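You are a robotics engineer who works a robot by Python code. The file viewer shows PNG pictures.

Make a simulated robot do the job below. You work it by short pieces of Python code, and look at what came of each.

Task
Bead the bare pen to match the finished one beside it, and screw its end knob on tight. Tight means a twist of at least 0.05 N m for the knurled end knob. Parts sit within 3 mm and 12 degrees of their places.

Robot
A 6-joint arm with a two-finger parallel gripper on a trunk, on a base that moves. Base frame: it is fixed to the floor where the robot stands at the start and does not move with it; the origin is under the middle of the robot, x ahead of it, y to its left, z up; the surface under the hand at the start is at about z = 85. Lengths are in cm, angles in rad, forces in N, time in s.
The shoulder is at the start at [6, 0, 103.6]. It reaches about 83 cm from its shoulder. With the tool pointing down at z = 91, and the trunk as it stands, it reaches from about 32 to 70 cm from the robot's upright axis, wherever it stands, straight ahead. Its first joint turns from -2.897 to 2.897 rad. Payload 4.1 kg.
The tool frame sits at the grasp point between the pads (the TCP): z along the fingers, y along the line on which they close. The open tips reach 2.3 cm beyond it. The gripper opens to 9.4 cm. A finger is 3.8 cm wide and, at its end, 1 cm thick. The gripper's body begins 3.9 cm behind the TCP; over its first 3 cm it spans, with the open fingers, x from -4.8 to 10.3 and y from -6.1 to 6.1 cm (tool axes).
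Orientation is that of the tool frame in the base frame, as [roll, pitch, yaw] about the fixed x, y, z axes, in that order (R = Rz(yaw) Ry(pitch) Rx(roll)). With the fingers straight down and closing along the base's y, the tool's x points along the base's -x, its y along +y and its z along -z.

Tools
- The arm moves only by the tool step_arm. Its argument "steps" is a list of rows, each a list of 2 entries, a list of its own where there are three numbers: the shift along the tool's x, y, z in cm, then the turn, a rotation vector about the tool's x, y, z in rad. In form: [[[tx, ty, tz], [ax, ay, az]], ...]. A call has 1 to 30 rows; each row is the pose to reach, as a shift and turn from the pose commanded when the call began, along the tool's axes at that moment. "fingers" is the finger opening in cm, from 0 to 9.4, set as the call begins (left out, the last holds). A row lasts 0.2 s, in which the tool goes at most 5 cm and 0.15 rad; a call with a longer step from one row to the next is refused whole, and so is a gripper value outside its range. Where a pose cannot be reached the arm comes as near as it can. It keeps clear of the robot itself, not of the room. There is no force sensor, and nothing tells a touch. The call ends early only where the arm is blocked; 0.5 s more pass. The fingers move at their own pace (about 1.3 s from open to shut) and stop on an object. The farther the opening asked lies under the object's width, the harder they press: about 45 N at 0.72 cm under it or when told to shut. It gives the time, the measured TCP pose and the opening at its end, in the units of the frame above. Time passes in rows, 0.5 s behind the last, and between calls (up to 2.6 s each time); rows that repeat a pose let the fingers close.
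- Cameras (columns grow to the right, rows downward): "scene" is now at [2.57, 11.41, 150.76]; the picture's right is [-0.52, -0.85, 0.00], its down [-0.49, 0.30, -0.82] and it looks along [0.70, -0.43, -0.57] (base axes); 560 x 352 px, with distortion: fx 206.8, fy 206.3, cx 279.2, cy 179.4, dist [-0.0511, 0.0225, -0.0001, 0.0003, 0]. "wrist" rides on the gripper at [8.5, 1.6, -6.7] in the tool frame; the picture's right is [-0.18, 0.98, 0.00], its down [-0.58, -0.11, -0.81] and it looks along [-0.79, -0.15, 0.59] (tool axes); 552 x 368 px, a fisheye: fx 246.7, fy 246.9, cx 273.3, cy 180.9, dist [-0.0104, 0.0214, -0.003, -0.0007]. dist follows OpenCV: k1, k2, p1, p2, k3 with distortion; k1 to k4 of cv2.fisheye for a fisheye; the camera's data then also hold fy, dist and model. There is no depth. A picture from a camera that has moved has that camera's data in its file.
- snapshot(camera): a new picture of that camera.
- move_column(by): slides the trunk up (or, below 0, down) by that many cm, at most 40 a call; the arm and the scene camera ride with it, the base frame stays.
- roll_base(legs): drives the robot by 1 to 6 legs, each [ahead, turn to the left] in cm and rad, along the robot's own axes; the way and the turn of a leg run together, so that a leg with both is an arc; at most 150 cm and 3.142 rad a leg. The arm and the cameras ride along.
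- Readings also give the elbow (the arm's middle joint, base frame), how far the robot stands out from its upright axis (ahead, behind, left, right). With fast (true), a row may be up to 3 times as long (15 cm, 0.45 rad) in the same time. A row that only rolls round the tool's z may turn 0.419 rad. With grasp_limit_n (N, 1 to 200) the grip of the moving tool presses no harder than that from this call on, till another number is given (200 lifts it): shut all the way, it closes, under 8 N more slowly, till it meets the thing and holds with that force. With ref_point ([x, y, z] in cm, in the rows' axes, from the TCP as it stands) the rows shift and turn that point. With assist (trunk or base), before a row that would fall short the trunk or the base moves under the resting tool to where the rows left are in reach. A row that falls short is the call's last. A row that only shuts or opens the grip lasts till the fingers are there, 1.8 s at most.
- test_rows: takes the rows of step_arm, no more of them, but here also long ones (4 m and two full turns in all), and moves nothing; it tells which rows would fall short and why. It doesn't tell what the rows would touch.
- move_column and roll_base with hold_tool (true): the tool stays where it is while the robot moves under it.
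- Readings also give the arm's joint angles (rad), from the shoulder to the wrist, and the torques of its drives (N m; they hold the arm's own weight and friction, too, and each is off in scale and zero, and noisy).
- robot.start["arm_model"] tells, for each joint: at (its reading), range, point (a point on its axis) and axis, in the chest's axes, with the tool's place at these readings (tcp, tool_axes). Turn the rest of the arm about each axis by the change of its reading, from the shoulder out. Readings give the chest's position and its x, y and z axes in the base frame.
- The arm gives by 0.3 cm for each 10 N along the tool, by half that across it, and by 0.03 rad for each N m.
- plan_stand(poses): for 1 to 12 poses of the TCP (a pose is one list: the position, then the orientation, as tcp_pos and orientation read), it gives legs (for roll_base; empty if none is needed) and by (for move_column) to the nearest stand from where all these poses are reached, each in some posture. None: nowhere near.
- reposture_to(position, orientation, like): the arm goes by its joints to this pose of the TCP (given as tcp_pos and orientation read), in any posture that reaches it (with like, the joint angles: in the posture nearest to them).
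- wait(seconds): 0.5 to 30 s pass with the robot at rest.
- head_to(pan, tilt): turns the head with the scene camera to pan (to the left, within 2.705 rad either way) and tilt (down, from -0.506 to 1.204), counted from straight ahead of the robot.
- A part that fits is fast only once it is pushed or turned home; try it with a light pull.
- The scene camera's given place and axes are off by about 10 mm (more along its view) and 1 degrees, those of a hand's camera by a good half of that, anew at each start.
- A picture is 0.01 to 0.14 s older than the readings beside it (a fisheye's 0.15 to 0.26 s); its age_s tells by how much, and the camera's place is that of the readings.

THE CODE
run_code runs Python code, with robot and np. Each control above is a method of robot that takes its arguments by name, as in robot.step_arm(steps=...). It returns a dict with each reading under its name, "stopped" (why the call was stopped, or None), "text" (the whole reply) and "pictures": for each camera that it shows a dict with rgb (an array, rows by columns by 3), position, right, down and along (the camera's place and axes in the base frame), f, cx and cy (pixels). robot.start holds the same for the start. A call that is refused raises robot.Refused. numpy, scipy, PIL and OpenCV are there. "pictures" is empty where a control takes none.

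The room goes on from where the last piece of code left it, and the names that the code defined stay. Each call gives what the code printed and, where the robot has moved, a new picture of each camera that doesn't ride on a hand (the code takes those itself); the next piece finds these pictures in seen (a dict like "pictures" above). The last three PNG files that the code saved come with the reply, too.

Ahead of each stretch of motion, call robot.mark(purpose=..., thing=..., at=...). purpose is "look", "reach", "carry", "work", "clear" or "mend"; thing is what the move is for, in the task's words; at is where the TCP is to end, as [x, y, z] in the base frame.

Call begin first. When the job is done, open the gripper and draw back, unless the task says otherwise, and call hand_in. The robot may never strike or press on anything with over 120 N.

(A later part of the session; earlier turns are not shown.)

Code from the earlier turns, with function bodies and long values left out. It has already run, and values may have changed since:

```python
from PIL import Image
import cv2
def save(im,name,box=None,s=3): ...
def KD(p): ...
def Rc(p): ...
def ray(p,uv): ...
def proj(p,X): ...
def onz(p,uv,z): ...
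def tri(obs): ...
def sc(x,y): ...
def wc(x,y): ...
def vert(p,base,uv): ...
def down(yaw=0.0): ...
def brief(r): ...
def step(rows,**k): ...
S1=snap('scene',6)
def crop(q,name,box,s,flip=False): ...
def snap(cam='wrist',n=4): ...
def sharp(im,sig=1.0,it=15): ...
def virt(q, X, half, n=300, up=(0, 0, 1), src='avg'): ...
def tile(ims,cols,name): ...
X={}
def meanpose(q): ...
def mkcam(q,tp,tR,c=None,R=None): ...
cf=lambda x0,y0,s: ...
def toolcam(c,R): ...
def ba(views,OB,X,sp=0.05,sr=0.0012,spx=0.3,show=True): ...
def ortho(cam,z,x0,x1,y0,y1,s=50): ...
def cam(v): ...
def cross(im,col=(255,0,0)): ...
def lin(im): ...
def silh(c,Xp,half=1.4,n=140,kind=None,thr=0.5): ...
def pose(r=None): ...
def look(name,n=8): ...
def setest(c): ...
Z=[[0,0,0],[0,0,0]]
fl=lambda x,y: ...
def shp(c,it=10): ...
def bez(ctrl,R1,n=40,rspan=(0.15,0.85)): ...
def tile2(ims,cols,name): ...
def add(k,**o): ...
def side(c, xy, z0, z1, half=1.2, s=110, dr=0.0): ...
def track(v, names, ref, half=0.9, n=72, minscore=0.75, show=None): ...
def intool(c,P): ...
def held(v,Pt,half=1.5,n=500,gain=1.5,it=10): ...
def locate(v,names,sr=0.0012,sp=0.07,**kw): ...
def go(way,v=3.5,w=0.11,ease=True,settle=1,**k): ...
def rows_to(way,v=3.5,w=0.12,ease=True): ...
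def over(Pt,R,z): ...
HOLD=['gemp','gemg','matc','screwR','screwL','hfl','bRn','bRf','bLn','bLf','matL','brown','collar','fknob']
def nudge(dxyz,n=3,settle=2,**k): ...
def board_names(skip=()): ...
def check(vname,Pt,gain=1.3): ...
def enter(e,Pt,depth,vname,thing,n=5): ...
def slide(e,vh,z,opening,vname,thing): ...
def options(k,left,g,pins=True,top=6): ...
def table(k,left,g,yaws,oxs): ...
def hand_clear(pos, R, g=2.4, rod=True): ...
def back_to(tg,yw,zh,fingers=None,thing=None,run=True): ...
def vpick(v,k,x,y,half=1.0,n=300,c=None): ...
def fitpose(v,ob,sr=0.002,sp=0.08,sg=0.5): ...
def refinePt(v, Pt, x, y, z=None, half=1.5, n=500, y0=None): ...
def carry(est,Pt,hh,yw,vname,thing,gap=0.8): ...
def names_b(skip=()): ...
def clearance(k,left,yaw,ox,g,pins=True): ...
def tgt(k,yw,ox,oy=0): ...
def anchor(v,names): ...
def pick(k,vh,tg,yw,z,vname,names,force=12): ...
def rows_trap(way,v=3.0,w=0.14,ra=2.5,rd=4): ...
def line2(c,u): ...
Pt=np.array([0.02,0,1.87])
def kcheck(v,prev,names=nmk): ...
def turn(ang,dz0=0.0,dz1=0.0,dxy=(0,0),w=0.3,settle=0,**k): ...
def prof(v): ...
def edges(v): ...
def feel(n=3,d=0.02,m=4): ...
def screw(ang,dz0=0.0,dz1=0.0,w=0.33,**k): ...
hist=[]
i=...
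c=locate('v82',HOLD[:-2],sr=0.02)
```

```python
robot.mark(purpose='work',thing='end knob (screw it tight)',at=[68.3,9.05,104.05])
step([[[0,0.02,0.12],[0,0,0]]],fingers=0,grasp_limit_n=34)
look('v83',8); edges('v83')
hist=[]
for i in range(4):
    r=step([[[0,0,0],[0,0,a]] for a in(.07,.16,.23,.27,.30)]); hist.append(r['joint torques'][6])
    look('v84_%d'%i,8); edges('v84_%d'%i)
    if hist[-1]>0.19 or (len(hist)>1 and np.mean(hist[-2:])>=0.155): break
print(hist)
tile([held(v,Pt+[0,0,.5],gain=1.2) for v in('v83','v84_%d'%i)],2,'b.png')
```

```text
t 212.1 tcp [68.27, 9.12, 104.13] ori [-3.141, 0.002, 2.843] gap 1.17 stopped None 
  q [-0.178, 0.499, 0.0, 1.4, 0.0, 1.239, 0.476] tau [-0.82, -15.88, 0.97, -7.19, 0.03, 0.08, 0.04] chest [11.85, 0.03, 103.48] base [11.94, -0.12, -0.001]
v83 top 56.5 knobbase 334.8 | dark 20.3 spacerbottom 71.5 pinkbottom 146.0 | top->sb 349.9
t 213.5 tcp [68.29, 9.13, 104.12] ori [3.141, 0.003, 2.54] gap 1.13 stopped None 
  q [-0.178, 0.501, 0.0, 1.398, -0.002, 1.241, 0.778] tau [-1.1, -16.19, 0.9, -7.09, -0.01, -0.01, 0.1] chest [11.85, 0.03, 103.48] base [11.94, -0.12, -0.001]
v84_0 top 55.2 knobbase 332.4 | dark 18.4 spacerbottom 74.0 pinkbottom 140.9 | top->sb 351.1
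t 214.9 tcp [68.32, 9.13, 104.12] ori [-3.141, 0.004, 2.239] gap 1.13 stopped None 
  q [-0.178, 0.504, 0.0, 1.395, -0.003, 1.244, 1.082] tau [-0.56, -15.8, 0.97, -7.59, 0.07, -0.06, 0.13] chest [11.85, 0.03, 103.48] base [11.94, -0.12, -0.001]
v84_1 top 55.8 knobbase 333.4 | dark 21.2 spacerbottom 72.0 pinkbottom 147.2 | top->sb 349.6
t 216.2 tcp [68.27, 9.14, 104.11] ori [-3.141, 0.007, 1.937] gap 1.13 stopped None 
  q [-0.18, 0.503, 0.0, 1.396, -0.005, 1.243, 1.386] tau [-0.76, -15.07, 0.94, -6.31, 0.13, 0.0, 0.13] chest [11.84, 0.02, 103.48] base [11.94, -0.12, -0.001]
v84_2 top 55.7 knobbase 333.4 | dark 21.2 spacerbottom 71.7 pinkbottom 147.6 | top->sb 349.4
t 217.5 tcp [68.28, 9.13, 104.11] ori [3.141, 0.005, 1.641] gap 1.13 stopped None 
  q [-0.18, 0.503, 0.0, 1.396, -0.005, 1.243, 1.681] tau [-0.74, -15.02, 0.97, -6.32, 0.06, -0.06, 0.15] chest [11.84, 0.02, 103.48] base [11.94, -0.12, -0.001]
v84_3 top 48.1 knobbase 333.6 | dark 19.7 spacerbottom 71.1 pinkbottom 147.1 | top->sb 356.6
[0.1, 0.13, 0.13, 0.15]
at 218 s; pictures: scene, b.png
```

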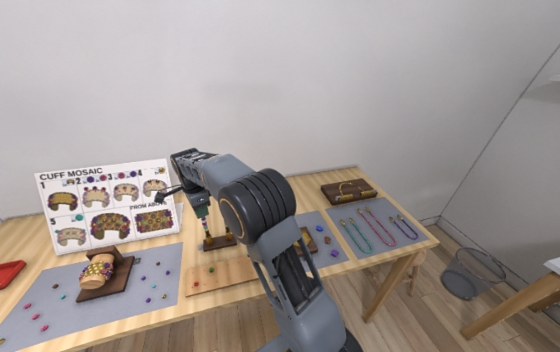

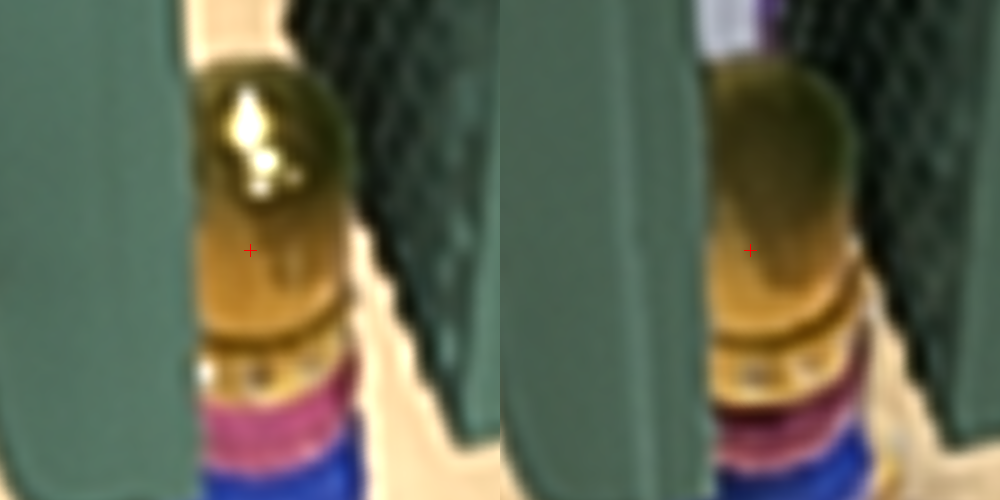

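```python
robot.mark(purpose='clear',thing='end knob',at=[56,6,110])
step([Z],fingers=2.8)
p0,R0=pose()
way=bez([[p0[0],p0[1],111],[62,8,112],[55.5,6.5,109.5]],down(-0.1),rspan=(0.1,0.9))
cl=[hand_clear(a,b,g=9.4,rod=a[2]>106.5) for a,b in way]; print(np.round(cl[::3],1),min(cl))
rows=rows_trap(way,v=2.5); print(len(rows))
step(rows+[rows[-1]]*2,fingers=9.4,grasp_limit_n=200)
q=look('vf',30); c=locate('vf',HOLD[:-2]+['red','green','p4','p5','p8'],sr=0.004)
save(q['rgb'],'a.png',None,2.4)
tile([side(shp(c,15),[68.4,9.05],86,104.5,s=58,dr=.62,half=1.8),side(shp(c,15),X['fknob'][:2],86,104.5,s=58,dr=.62,half=1.8)],2,'b.png')
Sf=snap('scene',6); 
I=np.concatenate([cv2.resize(S1['rgb'][150:330,0:300],None,fx=3,fy=3,interpolation=cv2.INTER_CUBIC),cv2.resize(Sf['rgb'][150:330,0:300],None,fx=3,fy=3,interpolation=cv2.INTER_CUBIC)],0); Image.fromarray(I).save('c.png')
```

```text
t 218.3 tcp [68.37, 9.05, 103.94] ori [3.141, 0.005, 1.639] gap 2.84 stopped None 
  q [-0.178, 0.504, 0.0, 1.396, -0.005, 1.243, 1.682] tau [-0.79, -16.31, 0.93, -7.3, 0.04, 0.01, 0.02] chest [11.86, 0.03, 103.48] base [11.94, -0.12, -0.001]
[4.1 4.  2.6 3.6 4.4 5.1 5.6 6.  6.3 6.6 7.  7.6 8.5 9.5] 2.166521769503815
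16
t 222.0 tcp [55.47, 6.33, 109.5] ori [-3.141, -0.002, 3.041] gap 9.4 stopped None 
  q [-0.168, 0.049, 0.0, 1.848, 0.0, 1.246, 0.267] tau [-0.52, -9.46, 0.98, -7.64, 0.05, 0.17, 0.05] chest [11.85, 0.02, 103.48] base [11.94, -0.12, -0.001]
vf tp [ 55.58   6.46 109.52] +- [0.06 0.07 0.04] d [0.02 0.1  0.01] [ 0.32 -0.13  0.48] | gemp -0.1,0.1 gemg 0.2,0.4 matc 0.0,-0.3 screwR -0.3,-0.2 screwL 0.2,-0.1 hfl 1.0,-0.0 bRn -0.1,-0.2 bRf 0.1,0.4 bLn 0.6,-0.5 bLf -0.3,0.5 brown -0.2,0.1 green 0.2,0.4 p4 -0.3,-0.1 p8 -0.0,-0.2
at 222 s; pictures: scene, a.png, b.png, c.png
```

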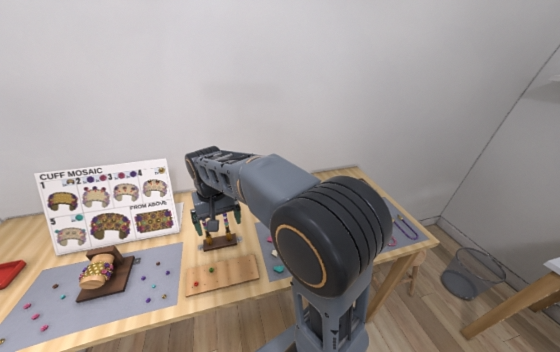

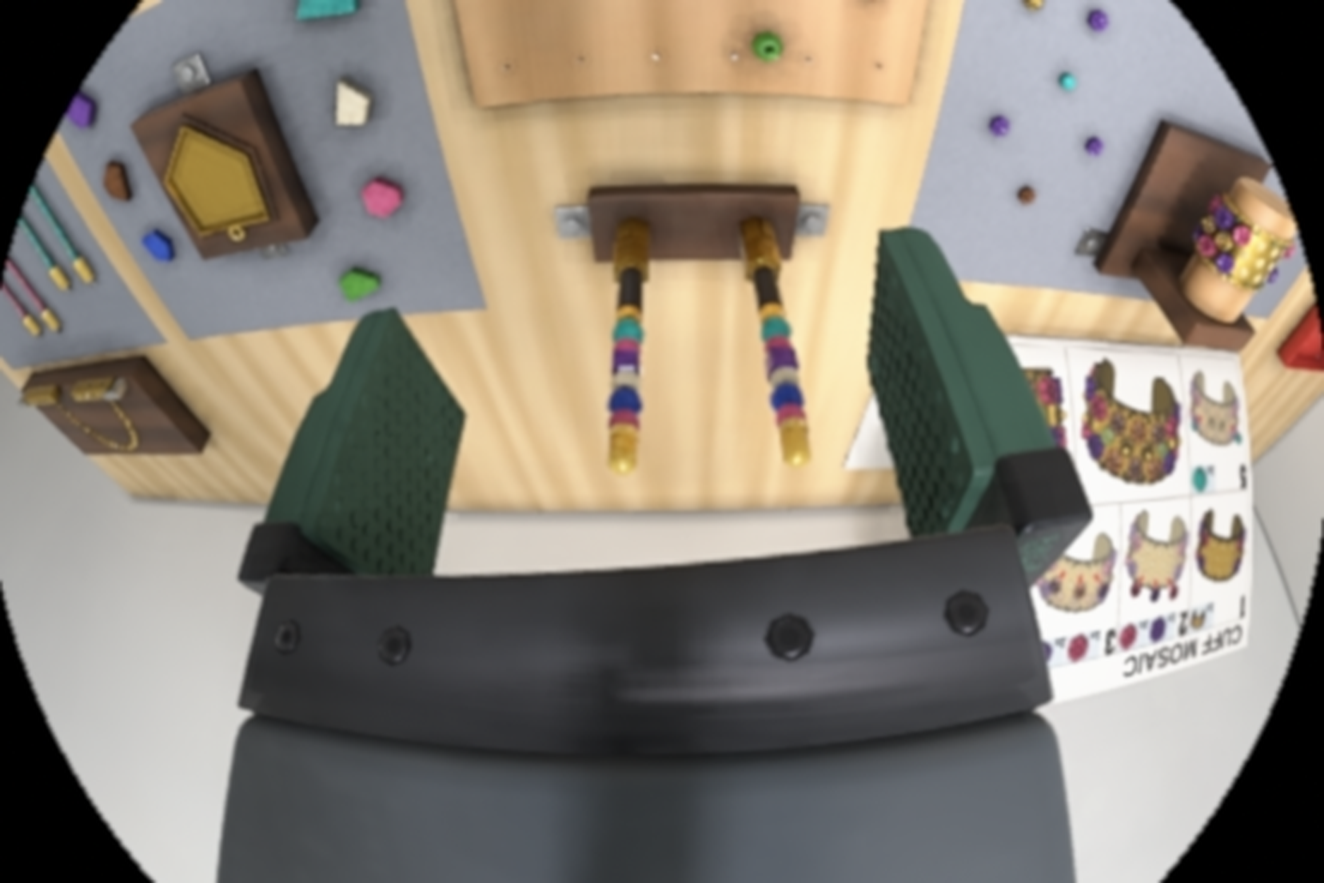

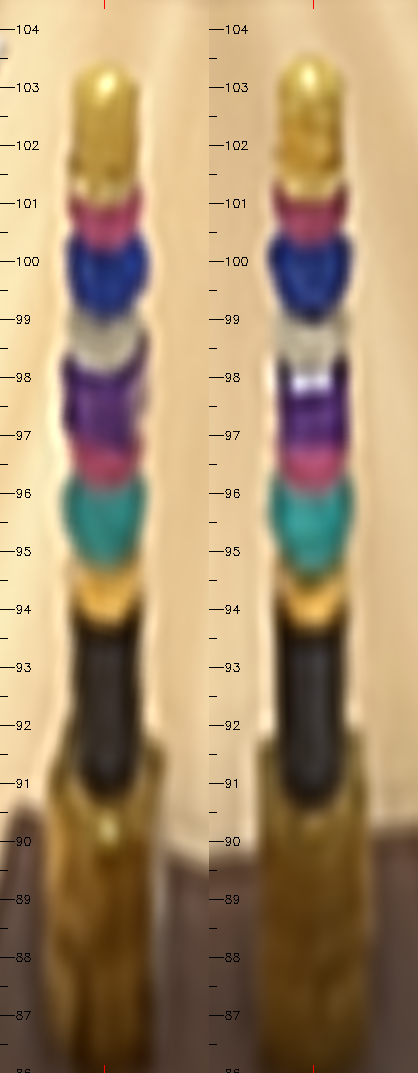

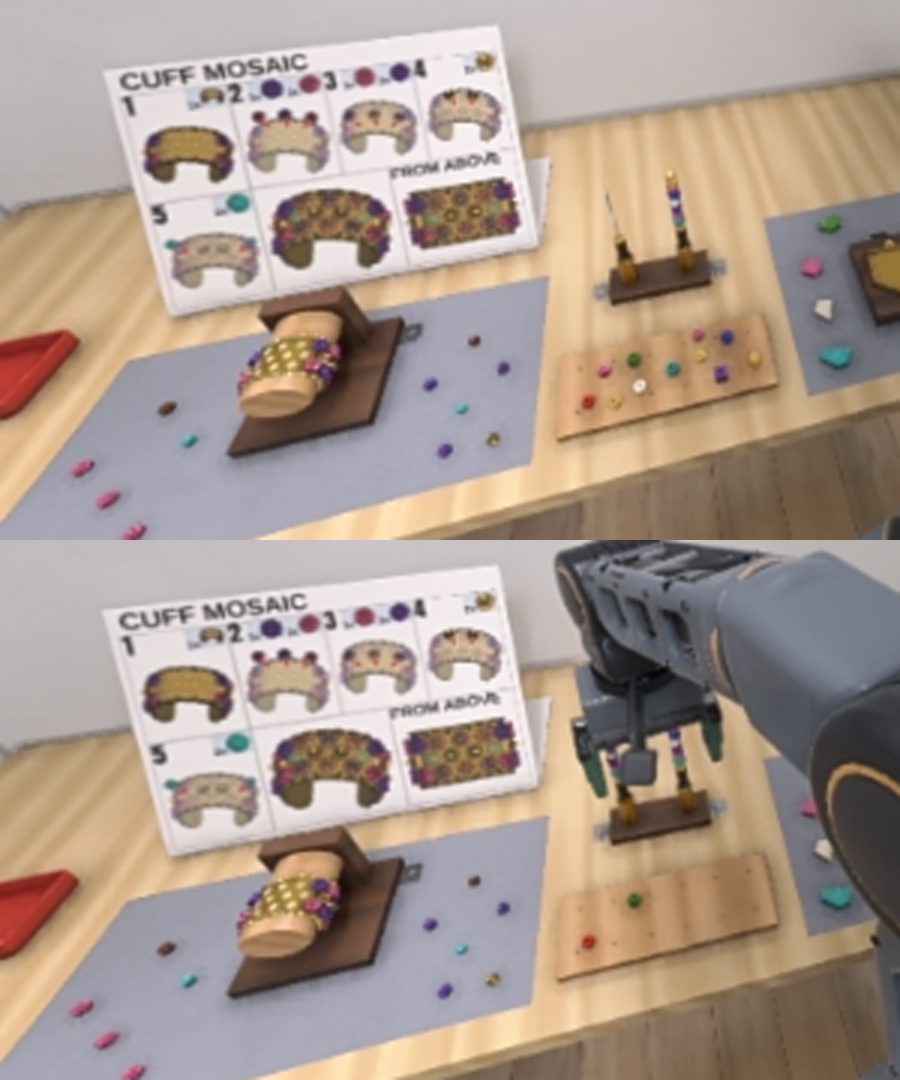

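Request:
hand_in()

```text
Handed in.
```

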